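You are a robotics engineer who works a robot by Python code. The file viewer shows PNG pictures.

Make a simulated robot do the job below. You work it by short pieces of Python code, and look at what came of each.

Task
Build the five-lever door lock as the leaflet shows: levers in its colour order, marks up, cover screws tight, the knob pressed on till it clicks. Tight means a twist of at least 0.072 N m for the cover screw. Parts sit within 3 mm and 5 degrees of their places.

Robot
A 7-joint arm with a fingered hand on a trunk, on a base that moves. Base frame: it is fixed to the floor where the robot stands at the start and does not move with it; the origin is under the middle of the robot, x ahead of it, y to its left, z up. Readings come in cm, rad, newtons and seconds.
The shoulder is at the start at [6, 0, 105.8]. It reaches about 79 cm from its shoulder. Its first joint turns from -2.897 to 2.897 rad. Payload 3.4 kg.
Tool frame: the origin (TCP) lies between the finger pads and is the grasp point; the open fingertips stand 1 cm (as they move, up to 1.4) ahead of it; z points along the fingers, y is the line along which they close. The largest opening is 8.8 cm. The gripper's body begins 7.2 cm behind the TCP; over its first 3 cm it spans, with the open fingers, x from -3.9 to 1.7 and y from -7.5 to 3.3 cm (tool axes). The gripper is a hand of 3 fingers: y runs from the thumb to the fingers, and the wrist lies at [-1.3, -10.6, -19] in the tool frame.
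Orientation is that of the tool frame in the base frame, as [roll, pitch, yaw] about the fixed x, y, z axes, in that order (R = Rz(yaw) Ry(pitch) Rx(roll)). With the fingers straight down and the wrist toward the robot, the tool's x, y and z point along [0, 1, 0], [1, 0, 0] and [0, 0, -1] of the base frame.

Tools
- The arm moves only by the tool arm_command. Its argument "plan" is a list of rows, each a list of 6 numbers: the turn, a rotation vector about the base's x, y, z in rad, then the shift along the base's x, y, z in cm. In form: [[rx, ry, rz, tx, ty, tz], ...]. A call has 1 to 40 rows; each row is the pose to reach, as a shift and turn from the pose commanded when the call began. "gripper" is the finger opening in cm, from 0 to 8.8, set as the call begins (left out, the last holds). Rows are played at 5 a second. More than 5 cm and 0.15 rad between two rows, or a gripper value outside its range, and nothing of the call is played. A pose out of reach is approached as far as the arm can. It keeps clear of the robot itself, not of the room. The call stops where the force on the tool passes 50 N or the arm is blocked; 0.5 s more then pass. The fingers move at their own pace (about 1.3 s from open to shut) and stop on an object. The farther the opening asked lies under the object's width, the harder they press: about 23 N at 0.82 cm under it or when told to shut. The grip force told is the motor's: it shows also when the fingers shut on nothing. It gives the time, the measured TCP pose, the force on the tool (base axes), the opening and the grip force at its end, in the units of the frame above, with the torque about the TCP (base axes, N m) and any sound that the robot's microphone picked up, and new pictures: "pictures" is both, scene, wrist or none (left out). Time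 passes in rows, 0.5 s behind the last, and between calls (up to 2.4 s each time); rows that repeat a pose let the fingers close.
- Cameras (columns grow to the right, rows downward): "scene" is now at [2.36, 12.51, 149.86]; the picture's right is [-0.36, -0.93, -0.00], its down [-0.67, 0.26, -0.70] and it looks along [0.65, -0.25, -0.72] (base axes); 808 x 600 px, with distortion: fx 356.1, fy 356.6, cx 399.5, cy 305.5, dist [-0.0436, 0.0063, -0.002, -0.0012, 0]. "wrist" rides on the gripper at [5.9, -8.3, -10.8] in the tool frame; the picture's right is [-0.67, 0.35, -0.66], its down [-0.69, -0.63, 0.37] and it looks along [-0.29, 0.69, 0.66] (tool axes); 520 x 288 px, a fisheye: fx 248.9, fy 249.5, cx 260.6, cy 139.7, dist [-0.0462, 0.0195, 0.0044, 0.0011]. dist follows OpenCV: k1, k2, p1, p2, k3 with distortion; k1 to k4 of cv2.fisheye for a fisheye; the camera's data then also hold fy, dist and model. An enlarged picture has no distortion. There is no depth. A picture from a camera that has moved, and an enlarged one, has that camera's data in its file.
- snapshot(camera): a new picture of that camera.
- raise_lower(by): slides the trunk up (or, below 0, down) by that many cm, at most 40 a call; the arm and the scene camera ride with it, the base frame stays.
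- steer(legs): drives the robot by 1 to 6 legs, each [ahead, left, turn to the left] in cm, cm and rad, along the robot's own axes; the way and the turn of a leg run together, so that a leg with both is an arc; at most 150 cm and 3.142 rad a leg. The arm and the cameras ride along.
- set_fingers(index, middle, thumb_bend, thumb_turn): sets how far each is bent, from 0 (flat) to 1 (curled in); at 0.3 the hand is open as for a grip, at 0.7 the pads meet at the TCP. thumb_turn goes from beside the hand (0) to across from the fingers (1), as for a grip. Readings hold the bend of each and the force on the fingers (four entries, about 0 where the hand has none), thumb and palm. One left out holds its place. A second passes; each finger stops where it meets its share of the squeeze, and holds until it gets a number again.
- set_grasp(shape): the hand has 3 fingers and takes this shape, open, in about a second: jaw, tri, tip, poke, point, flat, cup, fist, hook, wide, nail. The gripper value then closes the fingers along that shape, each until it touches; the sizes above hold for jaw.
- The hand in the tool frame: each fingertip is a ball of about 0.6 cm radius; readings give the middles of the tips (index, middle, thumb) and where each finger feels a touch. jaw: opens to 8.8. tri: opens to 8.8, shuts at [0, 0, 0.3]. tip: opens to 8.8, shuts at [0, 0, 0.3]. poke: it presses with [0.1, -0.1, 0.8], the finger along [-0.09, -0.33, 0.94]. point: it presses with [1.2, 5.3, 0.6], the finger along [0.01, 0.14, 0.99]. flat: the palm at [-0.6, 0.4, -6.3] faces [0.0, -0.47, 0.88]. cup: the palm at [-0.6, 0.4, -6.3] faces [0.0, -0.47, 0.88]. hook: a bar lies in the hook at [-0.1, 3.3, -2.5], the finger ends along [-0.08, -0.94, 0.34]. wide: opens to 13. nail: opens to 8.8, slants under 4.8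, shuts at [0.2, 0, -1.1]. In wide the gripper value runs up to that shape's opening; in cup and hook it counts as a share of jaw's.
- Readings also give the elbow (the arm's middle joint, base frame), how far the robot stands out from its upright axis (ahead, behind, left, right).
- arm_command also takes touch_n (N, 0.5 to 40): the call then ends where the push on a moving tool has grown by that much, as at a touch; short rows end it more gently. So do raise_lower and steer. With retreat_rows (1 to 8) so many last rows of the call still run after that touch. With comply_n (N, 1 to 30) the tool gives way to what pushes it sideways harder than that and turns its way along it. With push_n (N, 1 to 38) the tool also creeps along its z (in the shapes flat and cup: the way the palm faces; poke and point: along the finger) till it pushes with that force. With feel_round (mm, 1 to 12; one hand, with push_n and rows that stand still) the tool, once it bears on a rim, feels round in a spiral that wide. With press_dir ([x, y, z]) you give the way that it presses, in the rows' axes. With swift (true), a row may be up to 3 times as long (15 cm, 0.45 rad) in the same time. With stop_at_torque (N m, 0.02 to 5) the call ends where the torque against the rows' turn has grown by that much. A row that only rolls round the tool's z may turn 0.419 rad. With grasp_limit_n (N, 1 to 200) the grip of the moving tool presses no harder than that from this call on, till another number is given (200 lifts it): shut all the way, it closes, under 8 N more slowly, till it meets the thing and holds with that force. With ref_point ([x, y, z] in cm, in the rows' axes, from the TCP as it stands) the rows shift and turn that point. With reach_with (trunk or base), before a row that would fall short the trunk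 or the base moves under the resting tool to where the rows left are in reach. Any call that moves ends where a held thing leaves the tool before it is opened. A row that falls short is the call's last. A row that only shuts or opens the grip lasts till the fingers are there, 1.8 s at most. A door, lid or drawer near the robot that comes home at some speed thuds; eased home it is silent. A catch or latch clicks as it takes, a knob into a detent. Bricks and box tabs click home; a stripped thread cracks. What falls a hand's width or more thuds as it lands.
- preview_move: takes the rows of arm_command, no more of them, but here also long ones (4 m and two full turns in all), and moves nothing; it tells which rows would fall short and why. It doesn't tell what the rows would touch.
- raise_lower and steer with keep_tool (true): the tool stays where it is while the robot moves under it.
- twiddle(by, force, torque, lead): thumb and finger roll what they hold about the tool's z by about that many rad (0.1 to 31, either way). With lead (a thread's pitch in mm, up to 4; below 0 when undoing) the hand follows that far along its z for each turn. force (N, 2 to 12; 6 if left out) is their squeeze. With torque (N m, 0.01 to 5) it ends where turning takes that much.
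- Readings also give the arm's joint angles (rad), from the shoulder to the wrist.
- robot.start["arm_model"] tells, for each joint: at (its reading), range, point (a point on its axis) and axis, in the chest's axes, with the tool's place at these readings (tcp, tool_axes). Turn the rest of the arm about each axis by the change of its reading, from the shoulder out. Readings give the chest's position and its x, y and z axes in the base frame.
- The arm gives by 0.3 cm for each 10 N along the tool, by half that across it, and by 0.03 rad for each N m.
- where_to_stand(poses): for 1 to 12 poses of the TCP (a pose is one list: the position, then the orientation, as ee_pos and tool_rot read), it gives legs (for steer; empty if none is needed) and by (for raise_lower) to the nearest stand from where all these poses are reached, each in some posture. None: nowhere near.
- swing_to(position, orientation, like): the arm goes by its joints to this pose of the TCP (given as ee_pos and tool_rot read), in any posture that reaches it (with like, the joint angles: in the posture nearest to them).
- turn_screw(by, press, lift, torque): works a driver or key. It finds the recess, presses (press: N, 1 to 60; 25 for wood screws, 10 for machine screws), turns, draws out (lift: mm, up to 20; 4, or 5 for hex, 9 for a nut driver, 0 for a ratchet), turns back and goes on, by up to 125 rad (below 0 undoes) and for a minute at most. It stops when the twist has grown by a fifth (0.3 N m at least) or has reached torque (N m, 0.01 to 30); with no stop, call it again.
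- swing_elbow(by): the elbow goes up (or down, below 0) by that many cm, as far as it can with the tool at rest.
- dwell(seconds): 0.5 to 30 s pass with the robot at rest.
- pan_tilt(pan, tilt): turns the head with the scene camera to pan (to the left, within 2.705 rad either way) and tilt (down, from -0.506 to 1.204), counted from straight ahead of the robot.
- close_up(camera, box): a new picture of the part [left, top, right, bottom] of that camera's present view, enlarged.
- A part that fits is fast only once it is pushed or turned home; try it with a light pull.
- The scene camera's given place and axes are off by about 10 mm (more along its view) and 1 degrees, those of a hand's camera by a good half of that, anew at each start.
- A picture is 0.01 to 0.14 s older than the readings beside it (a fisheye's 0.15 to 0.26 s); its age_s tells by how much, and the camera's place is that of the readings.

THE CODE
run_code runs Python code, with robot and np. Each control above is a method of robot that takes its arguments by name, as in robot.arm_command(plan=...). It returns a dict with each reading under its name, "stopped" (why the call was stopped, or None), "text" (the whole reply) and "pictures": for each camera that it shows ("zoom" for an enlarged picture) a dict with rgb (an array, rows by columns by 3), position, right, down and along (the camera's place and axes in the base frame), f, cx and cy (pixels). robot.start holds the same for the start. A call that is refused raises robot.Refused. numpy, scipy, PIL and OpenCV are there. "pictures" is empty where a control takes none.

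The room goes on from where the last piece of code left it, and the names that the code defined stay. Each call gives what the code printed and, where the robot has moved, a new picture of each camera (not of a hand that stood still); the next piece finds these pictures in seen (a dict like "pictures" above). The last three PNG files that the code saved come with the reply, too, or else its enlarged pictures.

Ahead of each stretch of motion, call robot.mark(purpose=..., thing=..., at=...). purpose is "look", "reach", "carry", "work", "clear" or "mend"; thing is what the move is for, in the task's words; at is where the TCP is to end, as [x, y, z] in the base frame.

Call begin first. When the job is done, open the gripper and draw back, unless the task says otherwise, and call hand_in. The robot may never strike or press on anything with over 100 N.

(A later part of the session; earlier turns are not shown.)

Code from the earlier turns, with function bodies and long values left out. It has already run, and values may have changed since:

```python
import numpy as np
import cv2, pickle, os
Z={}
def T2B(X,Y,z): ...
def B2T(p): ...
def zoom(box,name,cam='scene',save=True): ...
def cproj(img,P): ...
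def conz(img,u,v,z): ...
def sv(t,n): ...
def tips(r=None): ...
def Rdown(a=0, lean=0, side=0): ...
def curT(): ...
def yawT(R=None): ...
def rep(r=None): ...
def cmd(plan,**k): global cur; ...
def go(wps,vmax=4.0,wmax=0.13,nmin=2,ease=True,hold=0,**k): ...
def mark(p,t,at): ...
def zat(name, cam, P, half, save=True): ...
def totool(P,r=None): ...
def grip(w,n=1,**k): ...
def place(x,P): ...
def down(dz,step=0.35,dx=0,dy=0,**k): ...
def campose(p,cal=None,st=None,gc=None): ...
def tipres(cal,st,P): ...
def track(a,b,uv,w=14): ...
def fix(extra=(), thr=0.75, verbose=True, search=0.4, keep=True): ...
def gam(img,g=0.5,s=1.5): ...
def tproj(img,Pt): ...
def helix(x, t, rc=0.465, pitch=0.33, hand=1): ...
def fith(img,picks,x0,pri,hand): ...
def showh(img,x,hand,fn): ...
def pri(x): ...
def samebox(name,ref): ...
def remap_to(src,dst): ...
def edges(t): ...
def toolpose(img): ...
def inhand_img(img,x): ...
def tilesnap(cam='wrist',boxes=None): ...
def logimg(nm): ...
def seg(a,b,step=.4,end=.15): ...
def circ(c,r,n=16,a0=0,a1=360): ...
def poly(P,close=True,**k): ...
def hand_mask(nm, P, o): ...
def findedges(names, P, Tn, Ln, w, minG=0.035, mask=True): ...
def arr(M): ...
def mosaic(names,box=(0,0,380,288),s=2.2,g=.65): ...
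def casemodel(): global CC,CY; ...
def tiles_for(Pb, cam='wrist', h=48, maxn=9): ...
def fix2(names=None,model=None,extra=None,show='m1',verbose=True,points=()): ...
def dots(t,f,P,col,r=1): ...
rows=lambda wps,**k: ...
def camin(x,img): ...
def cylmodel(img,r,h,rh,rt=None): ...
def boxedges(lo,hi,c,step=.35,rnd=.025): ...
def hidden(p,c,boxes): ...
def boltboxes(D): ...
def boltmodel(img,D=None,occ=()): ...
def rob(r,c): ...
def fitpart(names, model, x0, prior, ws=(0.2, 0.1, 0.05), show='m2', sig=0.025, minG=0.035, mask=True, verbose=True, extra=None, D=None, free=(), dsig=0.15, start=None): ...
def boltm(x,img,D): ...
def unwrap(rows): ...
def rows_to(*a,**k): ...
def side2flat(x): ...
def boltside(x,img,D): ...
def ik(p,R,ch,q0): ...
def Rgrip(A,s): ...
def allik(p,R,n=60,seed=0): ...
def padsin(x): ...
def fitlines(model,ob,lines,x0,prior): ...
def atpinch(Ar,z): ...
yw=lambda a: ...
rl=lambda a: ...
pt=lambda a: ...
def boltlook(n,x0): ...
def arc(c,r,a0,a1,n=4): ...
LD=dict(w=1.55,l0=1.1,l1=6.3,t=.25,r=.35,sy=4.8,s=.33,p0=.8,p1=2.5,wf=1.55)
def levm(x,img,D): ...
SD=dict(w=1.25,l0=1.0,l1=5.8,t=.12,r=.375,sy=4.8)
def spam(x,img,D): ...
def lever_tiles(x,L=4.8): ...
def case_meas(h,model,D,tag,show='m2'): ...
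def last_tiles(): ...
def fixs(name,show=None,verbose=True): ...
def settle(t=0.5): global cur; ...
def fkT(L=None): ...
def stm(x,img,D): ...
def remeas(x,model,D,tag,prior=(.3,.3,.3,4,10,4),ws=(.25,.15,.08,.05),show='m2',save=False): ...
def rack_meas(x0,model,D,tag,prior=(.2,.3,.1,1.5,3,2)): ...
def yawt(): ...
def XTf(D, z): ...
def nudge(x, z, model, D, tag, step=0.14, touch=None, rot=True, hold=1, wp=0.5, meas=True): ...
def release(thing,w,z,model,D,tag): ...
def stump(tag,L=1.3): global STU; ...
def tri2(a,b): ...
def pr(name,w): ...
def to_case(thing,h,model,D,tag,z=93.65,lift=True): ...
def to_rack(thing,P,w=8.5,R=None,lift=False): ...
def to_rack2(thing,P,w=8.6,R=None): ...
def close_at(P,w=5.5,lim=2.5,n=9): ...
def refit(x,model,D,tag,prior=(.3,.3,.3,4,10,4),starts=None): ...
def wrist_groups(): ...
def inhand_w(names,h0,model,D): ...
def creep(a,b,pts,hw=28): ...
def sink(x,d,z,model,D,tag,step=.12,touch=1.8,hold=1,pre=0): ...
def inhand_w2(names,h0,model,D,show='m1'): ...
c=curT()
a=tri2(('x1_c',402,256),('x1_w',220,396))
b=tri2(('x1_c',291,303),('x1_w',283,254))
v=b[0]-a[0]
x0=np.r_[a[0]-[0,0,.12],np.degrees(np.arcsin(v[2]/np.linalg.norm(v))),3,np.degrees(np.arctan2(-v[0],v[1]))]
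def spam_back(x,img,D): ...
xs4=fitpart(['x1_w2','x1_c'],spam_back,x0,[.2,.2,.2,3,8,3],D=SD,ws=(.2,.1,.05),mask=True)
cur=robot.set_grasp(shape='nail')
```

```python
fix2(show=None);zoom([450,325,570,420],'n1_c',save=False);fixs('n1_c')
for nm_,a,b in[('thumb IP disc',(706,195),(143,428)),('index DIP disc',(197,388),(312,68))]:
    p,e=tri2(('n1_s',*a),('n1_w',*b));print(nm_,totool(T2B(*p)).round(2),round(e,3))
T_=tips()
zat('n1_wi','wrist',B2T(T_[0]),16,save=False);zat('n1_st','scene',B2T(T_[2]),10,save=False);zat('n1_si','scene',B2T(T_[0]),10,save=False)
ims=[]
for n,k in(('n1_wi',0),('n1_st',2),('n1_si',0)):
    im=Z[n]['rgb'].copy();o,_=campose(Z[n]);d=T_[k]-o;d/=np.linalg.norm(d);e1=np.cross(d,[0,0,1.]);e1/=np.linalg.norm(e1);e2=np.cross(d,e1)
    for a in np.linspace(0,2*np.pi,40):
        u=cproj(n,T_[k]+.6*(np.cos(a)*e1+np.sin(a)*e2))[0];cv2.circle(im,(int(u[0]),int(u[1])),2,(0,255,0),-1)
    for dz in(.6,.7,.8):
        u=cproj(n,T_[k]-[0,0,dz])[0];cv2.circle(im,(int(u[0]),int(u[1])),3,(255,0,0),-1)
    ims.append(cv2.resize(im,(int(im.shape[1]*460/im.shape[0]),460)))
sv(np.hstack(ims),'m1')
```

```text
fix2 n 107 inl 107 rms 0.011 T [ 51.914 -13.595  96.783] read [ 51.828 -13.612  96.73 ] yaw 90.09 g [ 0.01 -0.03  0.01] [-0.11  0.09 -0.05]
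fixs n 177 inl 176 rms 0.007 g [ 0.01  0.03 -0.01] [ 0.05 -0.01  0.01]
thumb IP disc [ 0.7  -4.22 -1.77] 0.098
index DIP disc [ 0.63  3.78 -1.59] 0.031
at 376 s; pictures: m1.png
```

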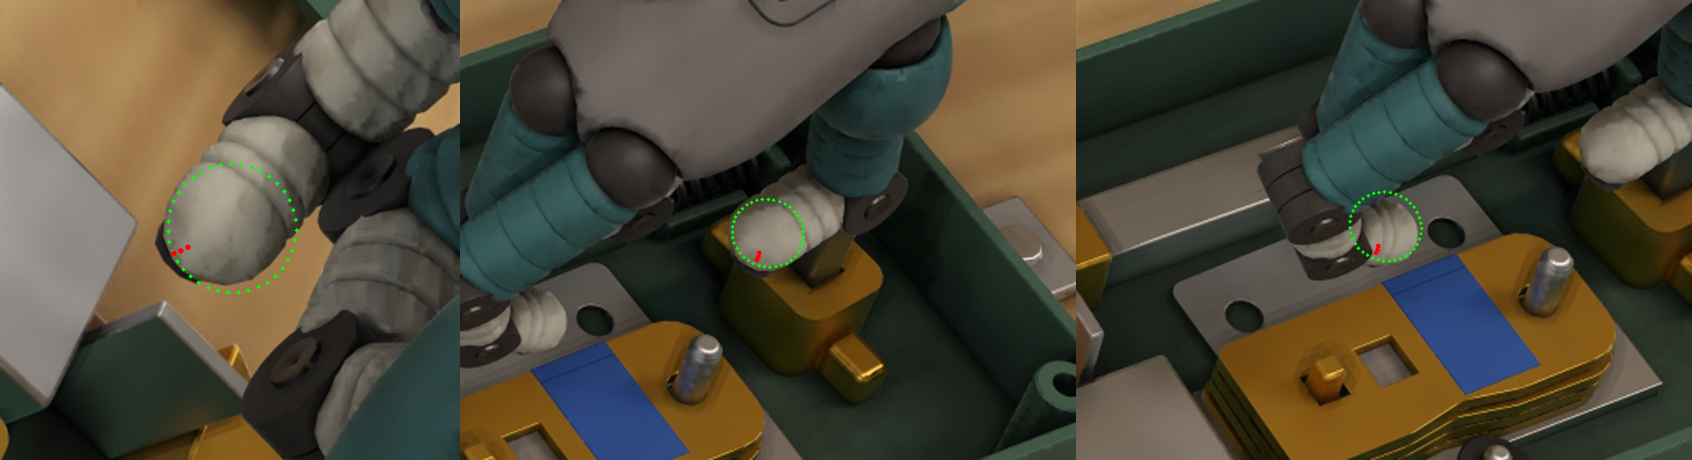

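```python
grip(6.3,n=2)
print(cur['bend'])
fix2(show=None)
zat('n2_s','scene',curT()+[0,0,1.0],26)
zoom([185,120,345,280],'n2_w','wrist')
```

```text
t 377.1 T [ 51.828 -13.612  96.73 ] yaw 90.14 tilt [0.17 0.02] F [ 0.2  0.5 -0.4] w 6.27 g 0.0 stop None
   q [-1.382, -1.065, -1.854, 1.646, -0.443, 1.497, -1.953] elbow [ 24.7 -13.2 122.9] chest z 111.09 tips [[-0.01, 3.7, -0.16], [-0.72, -0.29, -3.96], [0.03, -3.84, -0.37]] ff [0.1, 0.0, 0.0, 0.0, 0.0, 0.0]
    mean force: [0.55, 0.07, 0.08] | joints allow a turn about the tool's z of: [2.094, -1.571]
[0.44, 0.93, 0.38, 1.0]
fix2 n 99 inl 99 rms 0.011 T [ 51.917 -13.595  96.772] read [ 51.828 -13.612  96.73 ] yaw 90.09 g [0.04 0.   0.01] [-0.1   0.08 -0.06]
at 377 s; pictures: scene, wrist, n2_s.png, n2_w.png
```

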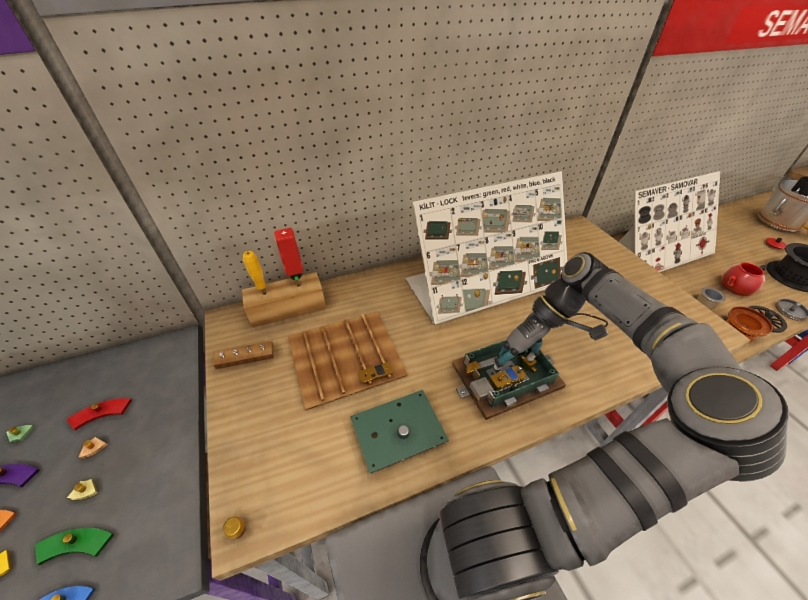

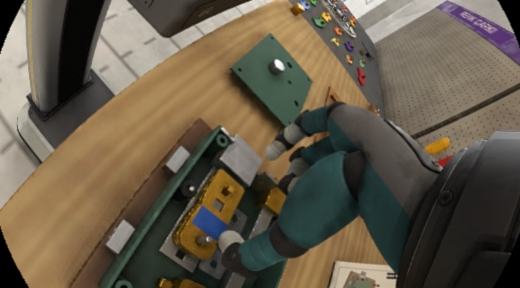

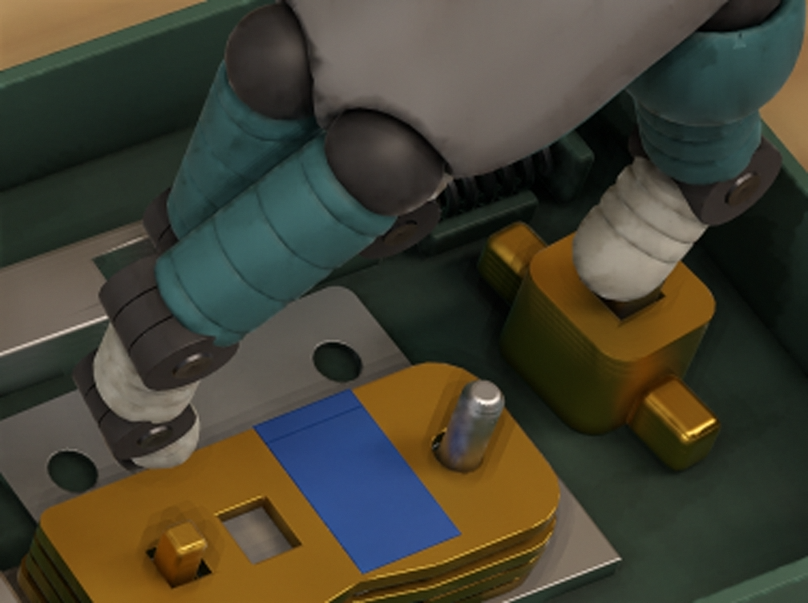

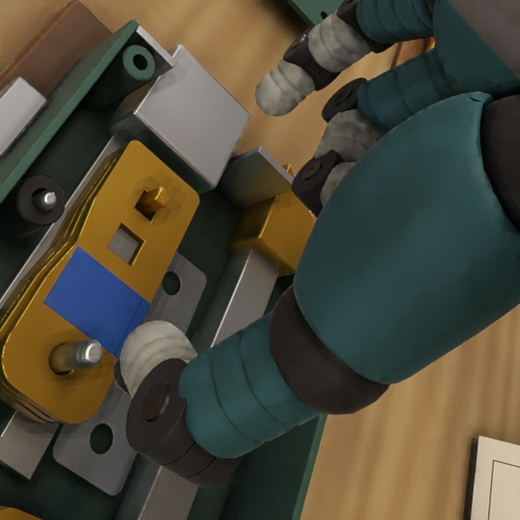

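```python
for nm_,a,b in[('thumb IP disc',(741,187),(155,402)),('index DIP disc',(155,437),(293,47)),('index PIP',(191,363),(370,2))]:
    p,e=tri2(('n2_s',*a),('n2_w',*b));print(nm_,totool(T2B(*p)).round(2),round(e,3))
T_=tips()
zat('n2_wi','wrist',B2T(T_[0]),14,save=False);zat('n2_wt','wrist',B2T(T_[2]),22,save=False)
ims=[]
for n,k in(('n2_wi',0),('n2_wt',2)):
    im=Z[n]['rgb'].copy();o,_=campose(Z[n]);d=T_[k]-o;d/=np.linalg.norm(d);e1=np.cross(d,[0,0,1.]);e1/=np.linalg.norm(e1);e2=np.cross(d,e1)
    for a in np.linspace(0,2*np.pi,40):
        u=cproj(n,T_[k]+.6*(np.cos(a)*e1+np.sin(a)*e2))[0];cv2.circle(im,(int(u[0]),int(u[1])),2,(0,255,0),-1)
    ims.append(im)
sv(np.hstack(ims),'m1')
# follower and latch heights
for nm_,a,b in[('latch bar top front edge',None,None)]: pass
print(B2T(conz('x1_s2',60,280,91.0)),B2T(conz('x1_s2',60,280,91.3)))
```

```text
thumb IP disc [ 0.56 -4.85 -1.85] 0.031
index DIP disc [ 0.71  4.37 -1.15] 0.064
index PIP [ 0.88  4.56 -3.53] 0.334
[56.864 -9.964 91.   ] [56.703 -9.814 91.3  ]
at 377 s; pictures: m1.png
```

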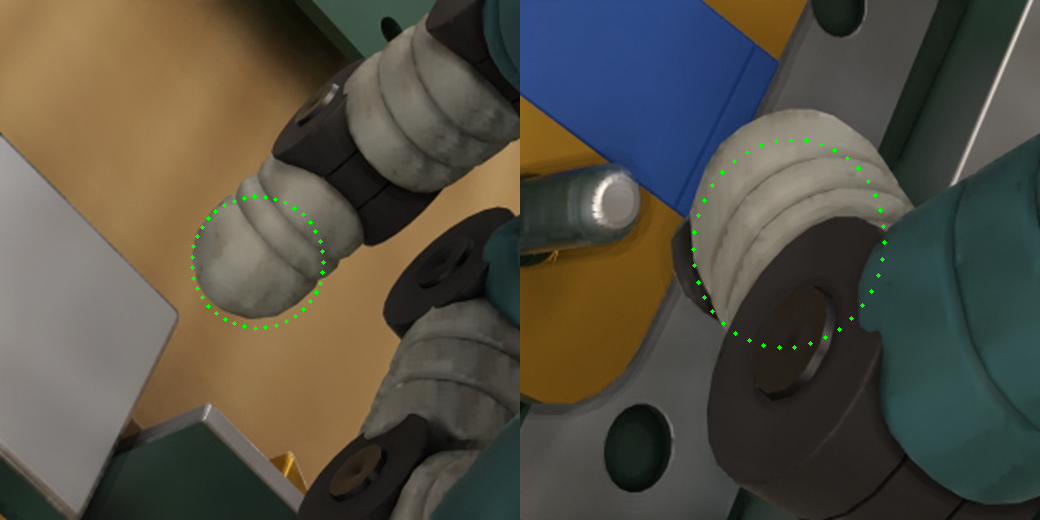

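```python
Cs=place(xs4,np.array([0,2.38,0]));print(Cs)
Rn=Rdown(92.6)
Pn=np.array([Cs[0]+0.2,Cs[1],90.75])
mark('mend','spacer',(Pn[0],Pn[1],89.9))
go([(Pn+[-.3,0,4.5],Rn),(Pn+[0,0,2.5],Rn),(Pn,Rn)],vmax=1.6,hold=2,gripper=5.85,touch_n=3)
fix2(show=None);zoom([450,325,570,420],'n3_c');fixs('n3_c')
zoom([185,120,345,280],'n3_w','wrist')
print([B2T(t).round(2) for t in tips()],cur['bend'])
```

```text
[ 55.248 -14.528  89.864]
t 381.1 T [ 55.473 -14.546  90.75 ] yaw 92.55 tilt [-0.29  0.02] F [-1.1  0.3  0.2] w 5.84 g 0.0 stop None
   q [-1.576, -1.225, -1.969, 1.468, -0.546, 1.475, -1.993] elbow [ 29.  -14.7 118.6] chest z 111.09 tips [[-0.02, 3.51, -0.47], [-0.7, -0.27, -4.02], [-0.01, -3.51, -0.48]] ff [0.1, 0.0, 0.0, 0.0, 0.1, 0.1]
    mean force: [-0.05, 0.44, 0.16] | joints allow a turn about the tool's z of: [2.269, -1.396]
fix2 n 111 inl 110 rms 0.011 T [ 55.444 -14.525  90.851] read [ 55.473 -14.546  90.75 ] yaw 92.65 g [ 0.1  -0.02  0.03] [-0.06  0.13 -0.  ]
fixs n 180 inl 175 rms 0.009 g [0.01 0.02 0.  ] [ 0.03 -0.01  0.01]
[array([ 55.3 , -11.02,  91.32]), array([ 56.18, -14.77,  94.87]), array([ 55.62, -18.03,  91.33])] [0.47, 0.93, 0.38, 1.0]
at 381 s; pictures: scene, wrist, n3_c.png, n3_w.png
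```

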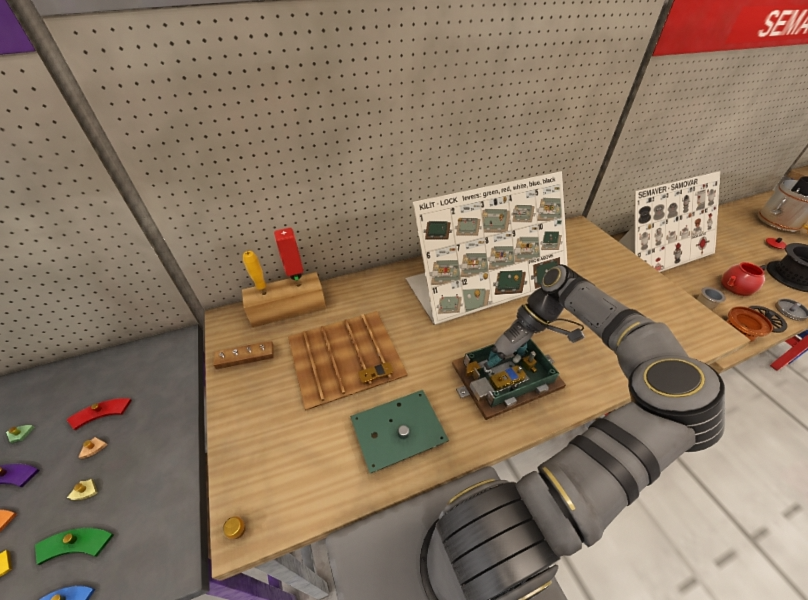

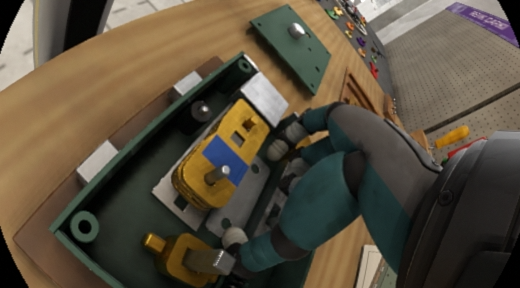

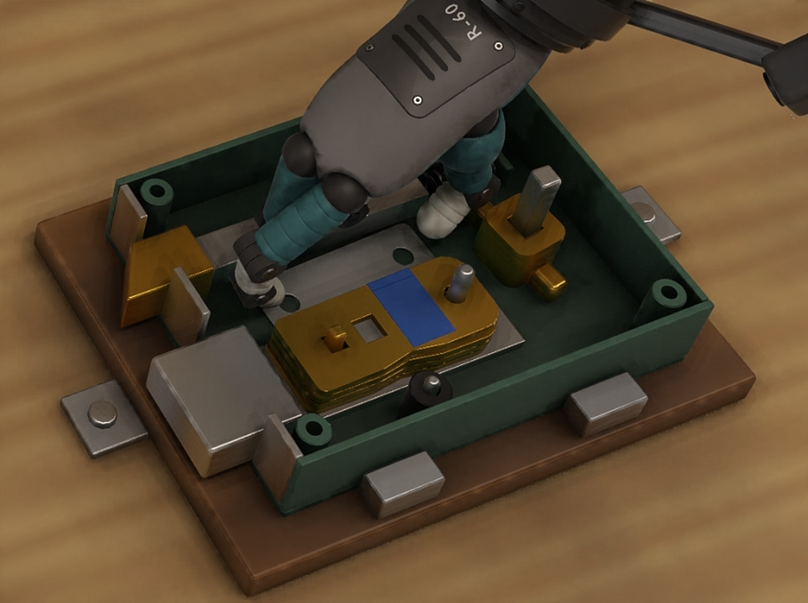

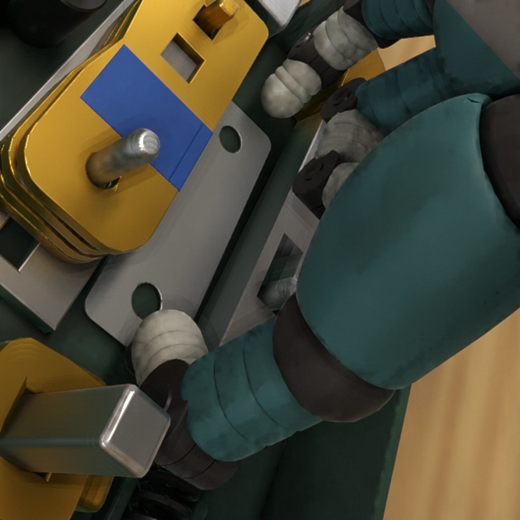

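```python
down(1.15,step=0.15,touch_n=4)
settle()
fix2(show=None)
zoom([185,120,345,280],'n4_w','wrist')
print([B2T(t).round(2) for t in tips()],cur['bend'])
print(cur['text'][cur['text'].find('touch'):][:120])
zat('n4_wi','wrist',B2T(tips()[0]),18)
```

```text
t 383.1 T [ 55.465 -14.64   90.01 ] yaw 92.55 tilt [-0.29  0.14] F [-1.1 -0.1  1.2] w 5.8 g 0.1 stop stopped in row 8: the force on the tool changed by as much as was asked; the commanded pose now lies on the row's line, as far along as the tool got
   q [-1.583, -1.241, -1.977, 1.457, -0.557, 1.468, -1.998] elbow [ 29.1 -15.1 118.2] chest z 111.08 tips [[0.07, 3.52, -0.52], [-0.7, -0.27, -4.02], [0.03, -3.65, -0.51]] ff [1.1, 0.0, 0.0, 0.1, 0.6, 0.1]
    touch: [[0.07, 3.52, 0.03], -, [-0.34, -3.49, 0.15]] | joints allow a turn about the tool's z of: [2.094, -1.396] | stopped in row 8: the force on the tool changed by as much as was asked; the commanded pose now lies on the row's line, as far along as the tool got
t 383.6 T [ 55.459 -14.529  90.11 ] yaw 92.55 tilt [-0.28 -0.05] F [-1.   0.3  3.1] w 5.89 g 0.0 stop None
   q [-1.581, -1.237, -1.976, 1.466, -0.557, 1.464, -1.995] elbow [ 29.3 -14.8 118.3] chest z 111.09 tips [[0.07, 3.52, -0.52], [-0.7, -0.27, -4.02], [-0.01, -3.7, -0.49]] ff [0.1, 0.0, 0.1, 0.0, 2.5, 0.0]
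    mean force: [-0.95, 0.57, 1.76] | touch: [-, -, [-0.39, -3.65, 0.26]]
fix2 n 111 inl 111 rms 0.012 T [ 55.495 -14.52   90.108] read [ 55.459 -14.529  90.11 ] yaw 92.64 g [0.15 0.   0.08] [-0.03  0.14 -0.07]
[array([ 55.27, -11.01,  90.63]), array([ 56.23, -14.76,  94.12]), array([ 55.68, -18.22,  90.6 ])] [0.47, 0.93, 0.38, 1.0]
touch: [-, -, [-0.39, -3.65, 0.26]]
joint angles: [-1.581, -1.237, -1.976, 1.466, -0.557, 1.464, -1.995]
elbow: [24.93,
at 384 s; pictures: scene, wrist, n4_w.png, n4_wi.png
```

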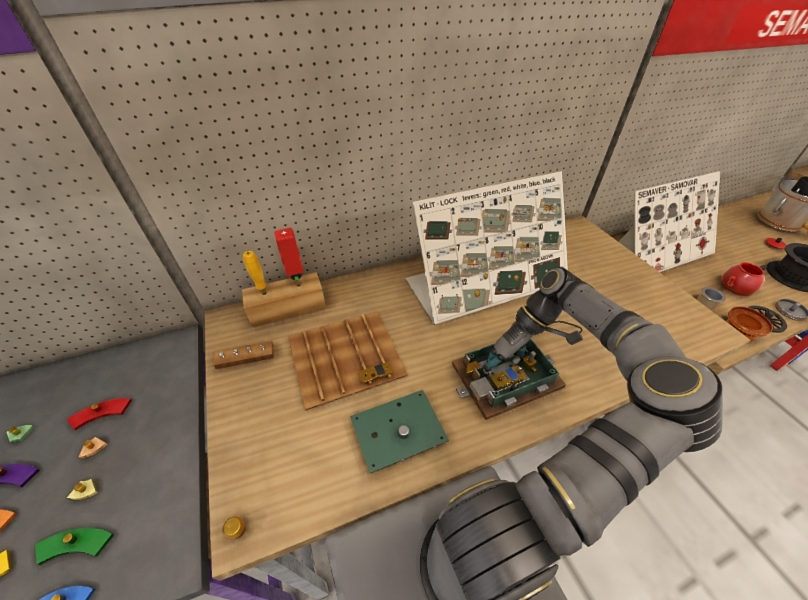

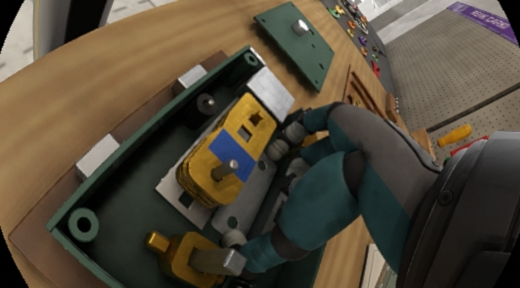

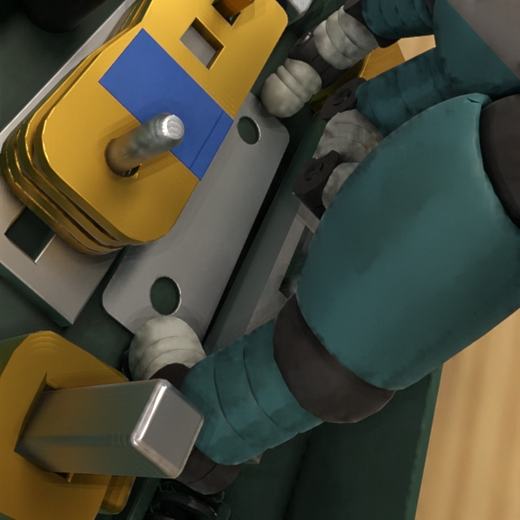

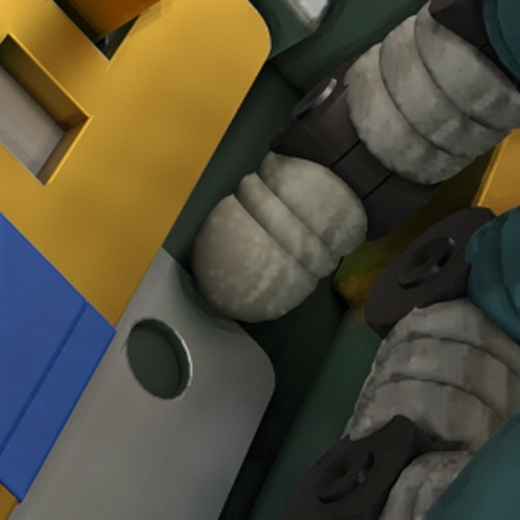

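```python
import inspect
print(curT(), yawT())
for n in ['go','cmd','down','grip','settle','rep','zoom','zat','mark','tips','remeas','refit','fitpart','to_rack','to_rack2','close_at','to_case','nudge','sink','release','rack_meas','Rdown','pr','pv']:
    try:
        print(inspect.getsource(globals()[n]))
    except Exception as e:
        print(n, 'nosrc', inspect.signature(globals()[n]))
```

```text
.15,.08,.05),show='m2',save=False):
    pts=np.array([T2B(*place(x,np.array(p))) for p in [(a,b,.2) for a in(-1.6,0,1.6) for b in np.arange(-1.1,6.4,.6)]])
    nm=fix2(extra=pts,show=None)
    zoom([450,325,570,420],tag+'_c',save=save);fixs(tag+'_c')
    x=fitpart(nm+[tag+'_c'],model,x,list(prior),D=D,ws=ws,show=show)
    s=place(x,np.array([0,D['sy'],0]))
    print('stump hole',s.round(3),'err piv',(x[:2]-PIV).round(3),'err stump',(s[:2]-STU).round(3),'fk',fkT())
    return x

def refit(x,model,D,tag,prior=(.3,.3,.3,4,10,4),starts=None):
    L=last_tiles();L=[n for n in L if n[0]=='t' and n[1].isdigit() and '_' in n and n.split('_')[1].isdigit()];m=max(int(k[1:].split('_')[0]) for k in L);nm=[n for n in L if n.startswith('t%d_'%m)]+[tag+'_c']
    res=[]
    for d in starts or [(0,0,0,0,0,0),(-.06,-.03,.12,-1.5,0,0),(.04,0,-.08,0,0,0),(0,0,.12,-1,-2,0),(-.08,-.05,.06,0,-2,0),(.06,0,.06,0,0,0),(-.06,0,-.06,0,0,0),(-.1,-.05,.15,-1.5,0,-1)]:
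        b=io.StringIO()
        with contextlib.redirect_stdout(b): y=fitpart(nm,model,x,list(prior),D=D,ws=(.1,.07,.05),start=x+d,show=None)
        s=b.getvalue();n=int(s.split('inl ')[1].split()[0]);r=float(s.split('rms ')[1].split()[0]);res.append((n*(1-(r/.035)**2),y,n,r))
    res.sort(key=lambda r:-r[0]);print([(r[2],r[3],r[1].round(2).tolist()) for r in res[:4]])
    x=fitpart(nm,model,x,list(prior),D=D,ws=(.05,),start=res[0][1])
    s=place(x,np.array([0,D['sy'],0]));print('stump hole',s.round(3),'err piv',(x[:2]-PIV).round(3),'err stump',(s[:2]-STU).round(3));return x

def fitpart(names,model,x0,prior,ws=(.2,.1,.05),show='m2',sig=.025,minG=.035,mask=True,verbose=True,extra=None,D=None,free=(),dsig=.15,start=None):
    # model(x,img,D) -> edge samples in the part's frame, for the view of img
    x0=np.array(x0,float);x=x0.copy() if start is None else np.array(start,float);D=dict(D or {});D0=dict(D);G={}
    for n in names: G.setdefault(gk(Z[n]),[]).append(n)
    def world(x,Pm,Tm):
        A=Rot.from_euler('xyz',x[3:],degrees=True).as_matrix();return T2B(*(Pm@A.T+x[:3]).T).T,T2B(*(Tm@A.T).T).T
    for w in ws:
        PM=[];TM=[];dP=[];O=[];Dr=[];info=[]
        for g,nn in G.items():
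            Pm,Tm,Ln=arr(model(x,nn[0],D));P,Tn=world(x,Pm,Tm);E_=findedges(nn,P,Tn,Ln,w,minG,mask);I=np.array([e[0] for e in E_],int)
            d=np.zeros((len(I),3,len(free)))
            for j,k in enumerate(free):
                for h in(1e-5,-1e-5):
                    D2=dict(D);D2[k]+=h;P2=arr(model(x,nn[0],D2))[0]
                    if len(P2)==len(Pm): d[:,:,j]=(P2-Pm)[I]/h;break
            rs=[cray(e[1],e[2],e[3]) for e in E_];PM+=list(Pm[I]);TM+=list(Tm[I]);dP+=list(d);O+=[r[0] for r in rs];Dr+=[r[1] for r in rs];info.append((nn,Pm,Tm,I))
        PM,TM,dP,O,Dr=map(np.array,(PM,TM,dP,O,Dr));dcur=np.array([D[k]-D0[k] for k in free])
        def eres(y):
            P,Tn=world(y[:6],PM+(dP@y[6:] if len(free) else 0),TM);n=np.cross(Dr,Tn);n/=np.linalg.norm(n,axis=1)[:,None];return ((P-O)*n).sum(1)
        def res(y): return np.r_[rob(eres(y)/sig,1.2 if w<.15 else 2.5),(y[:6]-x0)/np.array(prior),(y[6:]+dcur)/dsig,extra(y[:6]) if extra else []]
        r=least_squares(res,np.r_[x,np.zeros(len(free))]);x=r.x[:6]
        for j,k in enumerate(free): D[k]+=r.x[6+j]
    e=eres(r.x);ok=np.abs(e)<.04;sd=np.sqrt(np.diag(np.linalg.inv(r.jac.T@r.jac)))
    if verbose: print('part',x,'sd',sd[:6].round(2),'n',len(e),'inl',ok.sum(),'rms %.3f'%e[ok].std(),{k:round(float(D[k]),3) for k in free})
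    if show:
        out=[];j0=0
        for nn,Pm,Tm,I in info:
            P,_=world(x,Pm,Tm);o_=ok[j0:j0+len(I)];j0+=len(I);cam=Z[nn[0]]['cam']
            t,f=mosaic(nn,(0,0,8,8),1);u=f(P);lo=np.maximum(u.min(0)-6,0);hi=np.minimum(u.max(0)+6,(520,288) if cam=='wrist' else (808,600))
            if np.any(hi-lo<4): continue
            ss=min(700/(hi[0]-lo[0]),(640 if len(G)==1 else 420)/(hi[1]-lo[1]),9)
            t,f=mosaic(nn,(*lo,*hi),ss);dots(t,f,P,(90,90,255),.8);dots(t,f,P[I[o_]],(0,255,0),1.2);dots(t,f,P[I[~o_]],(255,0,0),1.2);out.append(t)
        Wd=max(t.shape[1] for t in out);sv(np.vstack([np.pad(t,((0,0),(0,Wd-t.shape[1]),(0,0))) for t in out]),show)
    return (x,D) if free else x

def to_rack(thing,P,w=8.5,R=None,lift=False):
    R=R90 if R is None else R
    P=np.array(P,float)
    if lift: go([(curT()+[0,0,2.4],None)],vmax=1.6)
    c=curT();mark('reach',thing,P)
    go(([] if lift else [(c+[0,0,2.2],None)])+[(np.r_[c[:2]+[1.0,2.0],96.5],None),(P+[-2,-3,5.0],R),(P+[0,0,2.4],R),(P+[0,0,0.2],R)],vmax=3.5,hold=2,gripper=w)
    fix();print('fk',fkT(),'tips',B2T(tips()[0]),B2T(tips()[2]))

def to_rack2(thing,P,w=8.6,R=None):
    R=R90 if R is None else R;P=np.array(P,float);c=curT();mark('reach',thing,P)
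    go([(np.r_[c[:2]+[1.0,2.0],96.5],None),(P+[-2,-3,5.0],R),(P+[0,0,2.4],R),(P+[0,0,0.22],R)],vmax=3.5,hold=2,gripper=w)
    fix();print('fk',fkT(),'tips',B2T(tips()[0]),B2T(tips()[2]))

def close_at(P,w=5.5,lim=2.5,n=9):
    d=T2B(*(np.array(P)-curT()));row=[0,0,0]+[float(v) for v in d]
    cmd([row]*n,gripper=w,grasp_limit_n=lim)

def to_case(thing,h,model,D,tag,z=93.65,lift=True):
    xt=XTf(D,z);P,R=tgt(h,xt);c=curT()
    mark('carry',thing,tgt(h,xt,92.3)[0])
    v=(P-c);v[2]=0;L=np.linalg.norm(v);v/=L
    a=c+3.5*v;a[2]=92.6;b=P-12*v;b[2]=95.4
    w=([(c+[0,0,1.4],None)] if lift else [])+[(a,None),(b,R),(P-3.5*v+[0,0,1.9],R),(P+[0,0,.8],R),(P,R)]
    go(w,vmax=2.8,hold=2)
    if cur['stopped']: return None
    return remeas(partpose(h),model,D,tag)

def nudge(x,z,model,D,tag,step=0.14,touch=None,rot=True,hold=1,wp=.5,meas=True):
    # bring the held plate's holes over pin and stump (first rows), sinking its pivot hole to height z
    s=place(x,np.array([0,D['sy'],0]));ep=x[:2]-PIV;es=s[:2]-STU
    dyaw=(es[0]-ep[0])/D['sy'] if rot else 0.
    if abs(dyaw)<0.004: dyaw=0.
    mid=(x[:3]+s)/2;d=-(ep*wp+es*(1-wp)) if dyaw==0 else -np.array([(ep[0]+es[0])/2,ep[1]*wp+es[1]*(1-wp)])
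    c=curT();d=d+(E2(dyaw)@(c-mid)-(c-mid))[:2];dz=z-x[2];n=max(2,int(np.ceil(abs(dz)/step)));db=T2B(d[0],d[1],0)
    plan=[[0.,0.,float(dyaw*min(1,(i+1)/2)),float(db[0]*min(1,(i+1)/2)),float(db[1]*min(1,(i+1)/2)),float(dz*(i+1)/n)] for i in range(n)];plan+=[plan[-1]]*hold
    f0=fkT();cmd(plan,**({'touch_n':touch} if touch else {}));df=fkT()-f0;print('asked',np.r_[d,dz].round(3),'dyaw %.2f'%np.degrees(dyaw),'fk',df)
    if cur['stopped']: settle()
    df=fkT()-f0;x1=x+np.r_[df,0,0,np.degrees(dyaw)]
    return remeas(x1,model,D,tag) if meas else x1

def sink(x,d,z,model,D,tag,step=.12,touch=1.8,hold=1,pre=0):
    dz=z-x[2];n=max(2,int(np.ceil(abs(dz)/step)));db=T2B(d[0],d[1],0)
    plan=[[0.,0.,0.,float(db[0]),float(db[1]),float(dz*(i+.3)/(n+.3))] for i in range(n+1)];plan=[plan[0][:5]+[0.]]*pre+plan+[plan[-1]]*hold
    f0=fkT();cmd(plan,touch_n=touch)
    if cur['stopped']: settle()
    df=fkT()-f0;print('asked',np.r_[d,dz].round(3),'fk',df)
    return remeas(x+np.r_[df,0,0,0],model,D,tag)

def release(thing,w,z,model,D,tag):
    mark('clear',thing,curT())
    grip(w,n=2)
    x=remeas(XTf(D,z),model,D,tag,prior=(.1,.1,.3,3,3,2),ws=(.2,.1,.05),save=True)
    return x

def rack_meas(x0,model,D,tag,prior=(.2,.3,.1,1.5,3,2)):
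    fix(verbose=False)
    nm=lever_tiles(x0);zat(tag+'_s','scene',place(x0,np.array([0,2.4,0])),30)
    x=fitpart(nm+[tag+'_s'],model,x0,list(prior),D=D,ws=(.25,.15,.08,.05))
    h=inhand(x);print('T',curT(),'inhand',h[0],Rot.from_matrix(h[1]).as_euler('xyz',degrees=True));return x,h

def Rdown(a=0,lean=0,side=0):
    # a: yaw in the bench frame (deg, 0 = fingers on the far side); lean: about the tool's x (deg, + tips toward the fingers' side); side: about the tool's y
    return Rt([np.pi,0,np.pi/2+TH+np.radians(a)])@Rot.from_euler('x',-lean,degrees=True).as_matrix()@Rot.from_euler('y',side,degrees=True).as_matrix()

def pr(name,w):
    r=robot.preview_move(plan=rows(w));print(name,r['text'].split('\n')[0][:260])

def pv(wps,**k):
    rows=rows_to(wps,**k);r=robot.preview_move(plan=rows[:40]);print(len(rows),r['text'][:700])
at 384 s; pictures: none, as the robot has not moved
```

```python
print(curT(), yawT())
print(SD,LD)
zoom([450,325,570,420],'sc_a',save=True)
r=robot.snapshot(camera='wrist')
from PIL import Image
Image.fromarray(r['pictures']['wrist']['rgb']).resize((1040,576)).save('w.png')
```

```text
[ 55.495 -14.52   90.108] 92.6384427522006
{'w': 1.225, 'l0': 1.02, 'l1': 5.785, 't': 0.12, 'r': 0.355, 'sy': 4.775} {'w': 1.535, 'l0': 1.1, 'l1': 6.3, 't': 0.25, 'r': 0.337, 'sy': 4.79, 's': 0.33, 'p0': 0.8, 'p1': 2.5, 'wf': 1.535}
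at 384 s; pictures: sc_a.png, w.png
```

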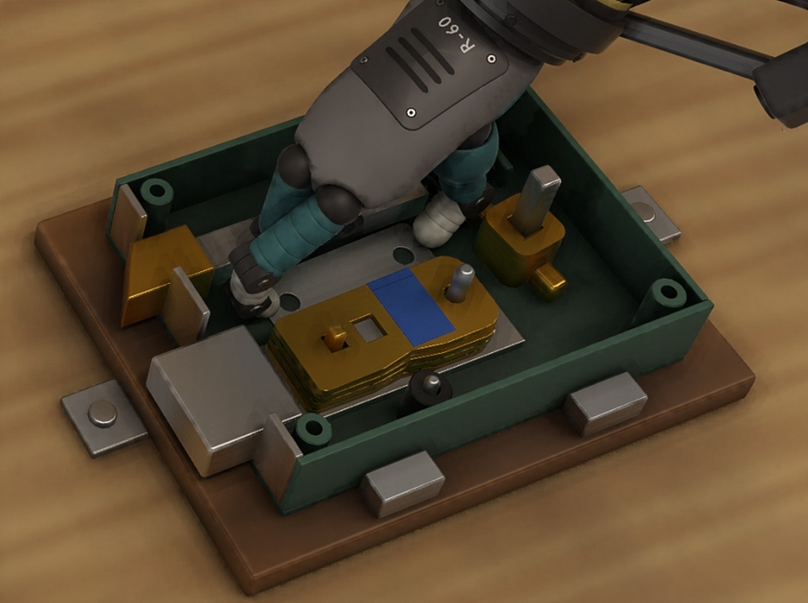

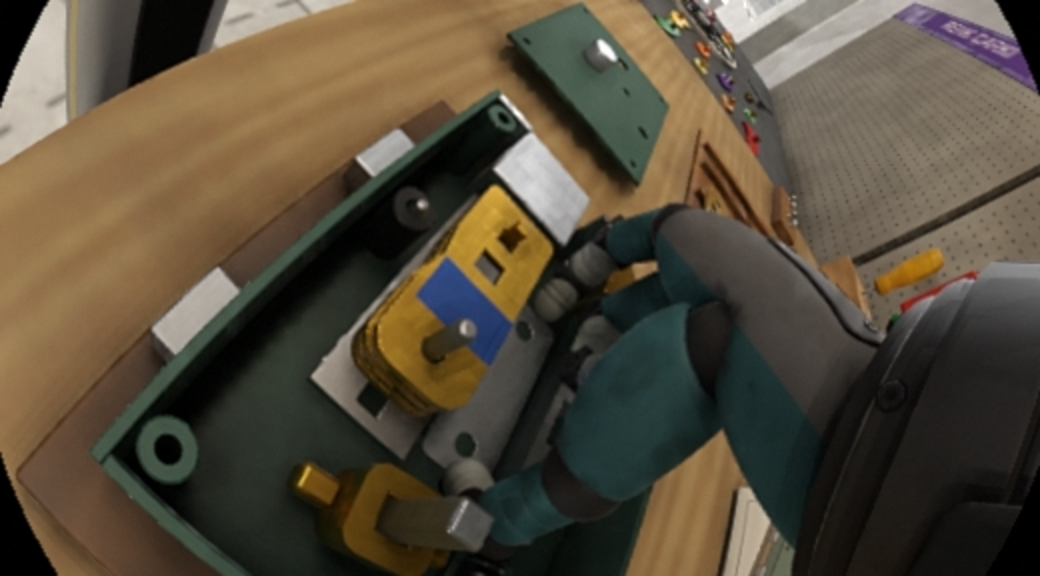

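```python
zoom([245,120,315,190],'wi','wrist')
zoom([195,200,275,280],'wt','wrist')
zoom([478,355,528,392],'sc_b')
print(cur['text'])
```

```text
time_s: 383.6
ee_pos: [50.44, -27.25, 90.11]
tool_rot: [-3.141, -0.005, 2.947]
ft_force: [-0.9, 0.5, 3.1]
mean force: [-0.95, 0.57, 1.76]
wrist_torque: [-0.06, -0.01, -0.02]
width: 5.89
grip_force: 0.0
shape: nail
bend: [0.47, 0.93, 0.38, 1.0]
finger forces: [0.1, 0.0, 0.1, 0.0, 2.5, 0.0]
fingertips: [[0.07, 3.52, -0.52], [-0.7, -0.27, -4.02], [-0.01, -3.7, -0.49]]
touch: [-, -, [-0.39, -3.65, 0.26]]
joint angles: [-1.581, -1.237, -1.976, 1.466, -0.557, 1.464, -1.995]
elbow: [24.93, -21.36, 118.33]
trunk travel left (down, up): [-58.4, 0.6]
robot x, y, heading: [21.87, 5.24, -0.246]
stands out: [42.2, 27.3, 27.9, 40.7]
chest position: [21.61, 5.13, 111.09]
chest axes: [[0.9705, -0.2413, 0.0007], [0.2413, 0.9705, 0.0001], [-0.0007, 0.0, 1.0]]
head pan, tilt: [-0.37, 0.801]
at 384 s; pictures: wi.png, wt.png, sc_b.png
```

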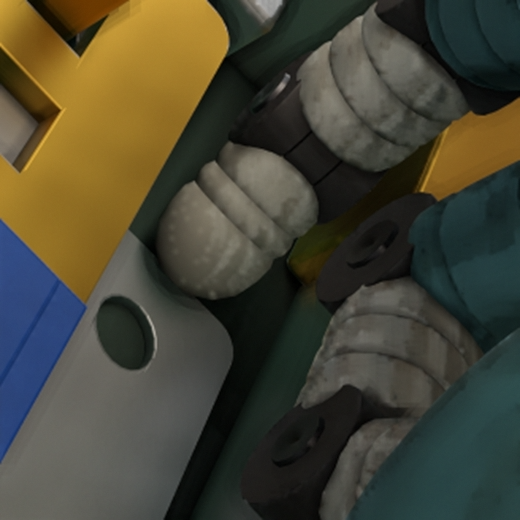

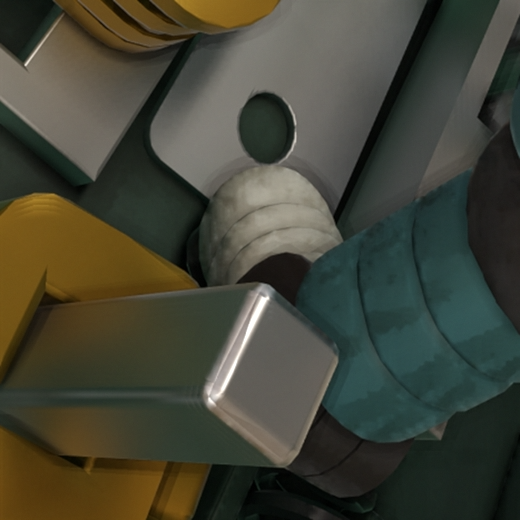

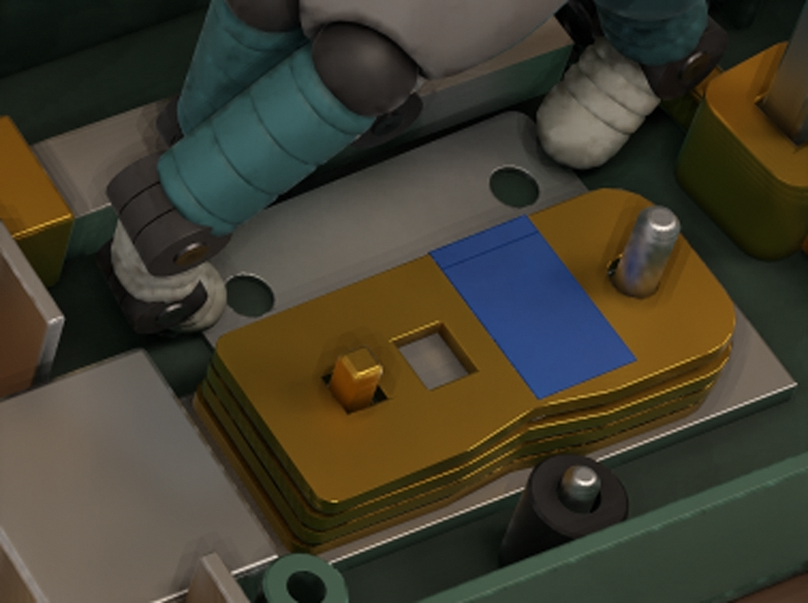

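```python
mark('mend','fourth spacer',curT()+[0,0,-.2])
ax=T2B(1,0,0)*-0.02
cmd([[*map(float,ax*.5),0,0,-0.12],[*map(float,ax),0,0,-0.25],[*map(float,ax),0,0,-0.25],[*map(float,ax),0,0,-0.25]],push_n=5)
zoom([245,120,315,190],'wi','wrist')
zoom([478,355,528,392],'sc_b')
print(fkT())
```

```text
t 384.6 T [ 55.466 -14.558  90.07 ] yaw 92.67 tilt [-0.19 -0.9 ] F [-1.  -0.7  5.4] w 5.84 g 0.0 stop None
   q [-1.578, -1.232, -1.976, 1.477, -0.565, 1.452, -1.99] elbow [ 29.4 -15.2 118.4] chest z 111.09 tips [[0.07, 3.52, -0.52], [-0.7, -0.27, -4.02], [0.06, -3.67, -0.51]] ff [5.2, 0.0, 0.0, 0.1, 0.6, 0.0]
    mean force: [-0.51, -0.27, 6.08] | touch: [[0.22, 3.67, 0.24], -, [-0.29, -3.5, 0.31]] | joints allow a turn about the tool's z of: [2.094, -1.571]
[ 55.474 -14.558  90.133]
at 385 s; pictures: scene, wrist, wi.png, sc_b.png
```

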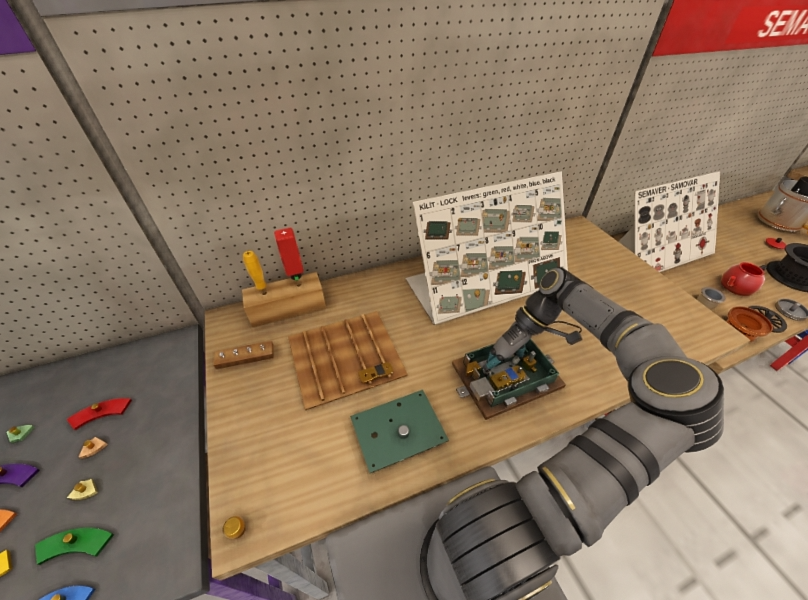

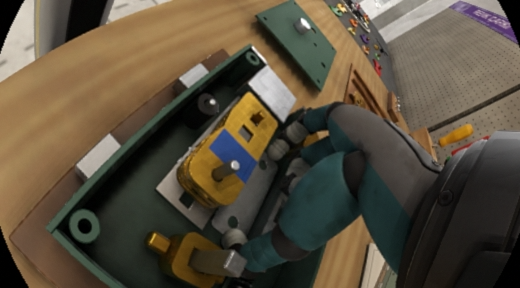

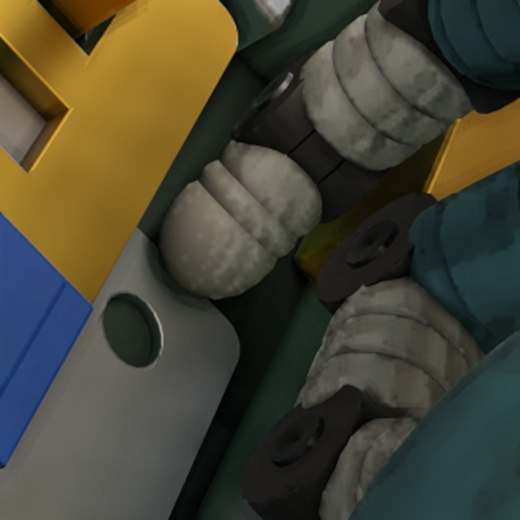

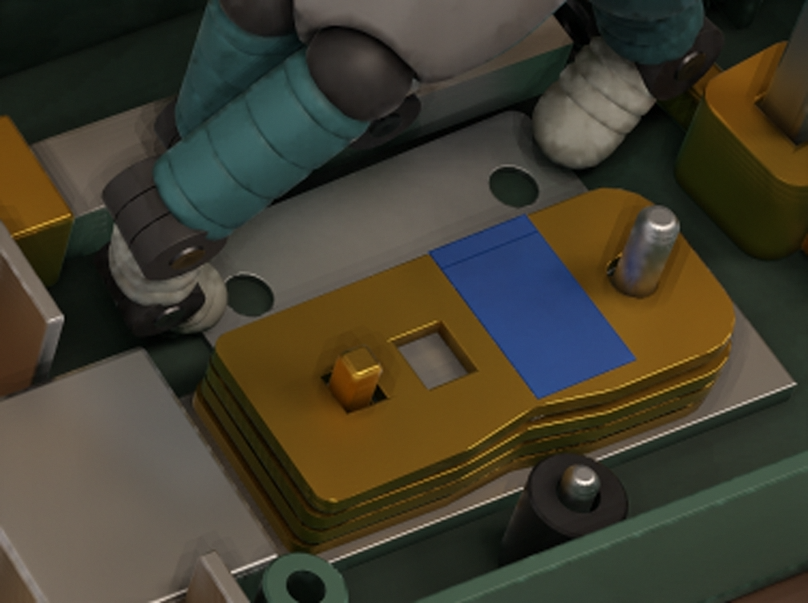

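```python
mark('mend','fourth spacer',curT()+[0,0,-.25])
ax=T2B(1,0,0)*0.007
cmd([[*map(float,ax),0,0,-0.08*min(i+1,3)] for i in range(6)],gripper=5.45,grasp_limit_n=5,push_n=6)
zoom([245,120,315,190],'wi','wrist')
zoom([478,355,528,392],'sc_b')
print(fkT())
```

```text
t 386.0 T [ 55.354 -14.564  90.03 ] yaw 92.72 tilt [-0.2  -0.67] F [0.1 0.8 6.3] w 5.73 g 4.9 stop None
   q [-1.578, -1.234, -1.976, 1.475, -0.565, 1.454, -1.993] elbow [ 29.4 -15.2 118.4] chest z 111.09 tips [[0.07, 3.52, -0.52], [-0.78, -0.33, -4.67], [-0.08, -3.58, -0.52]] ff [7.6, 0.0, 0.0, 0.0, 4.6, 0.1]
    mean force: [0.19, 0.91, 6.86] | touch: [[-0.18, 3.36, 0.07], -, [-0.33, -3.38, 0.19]] | joints allow a turn about the tool's z of: [2.094, -1.571]
[ 55.461 -14.574  90.108]
at 386 s; pictures: scene, wrist, wi.png, sc_b.png
```

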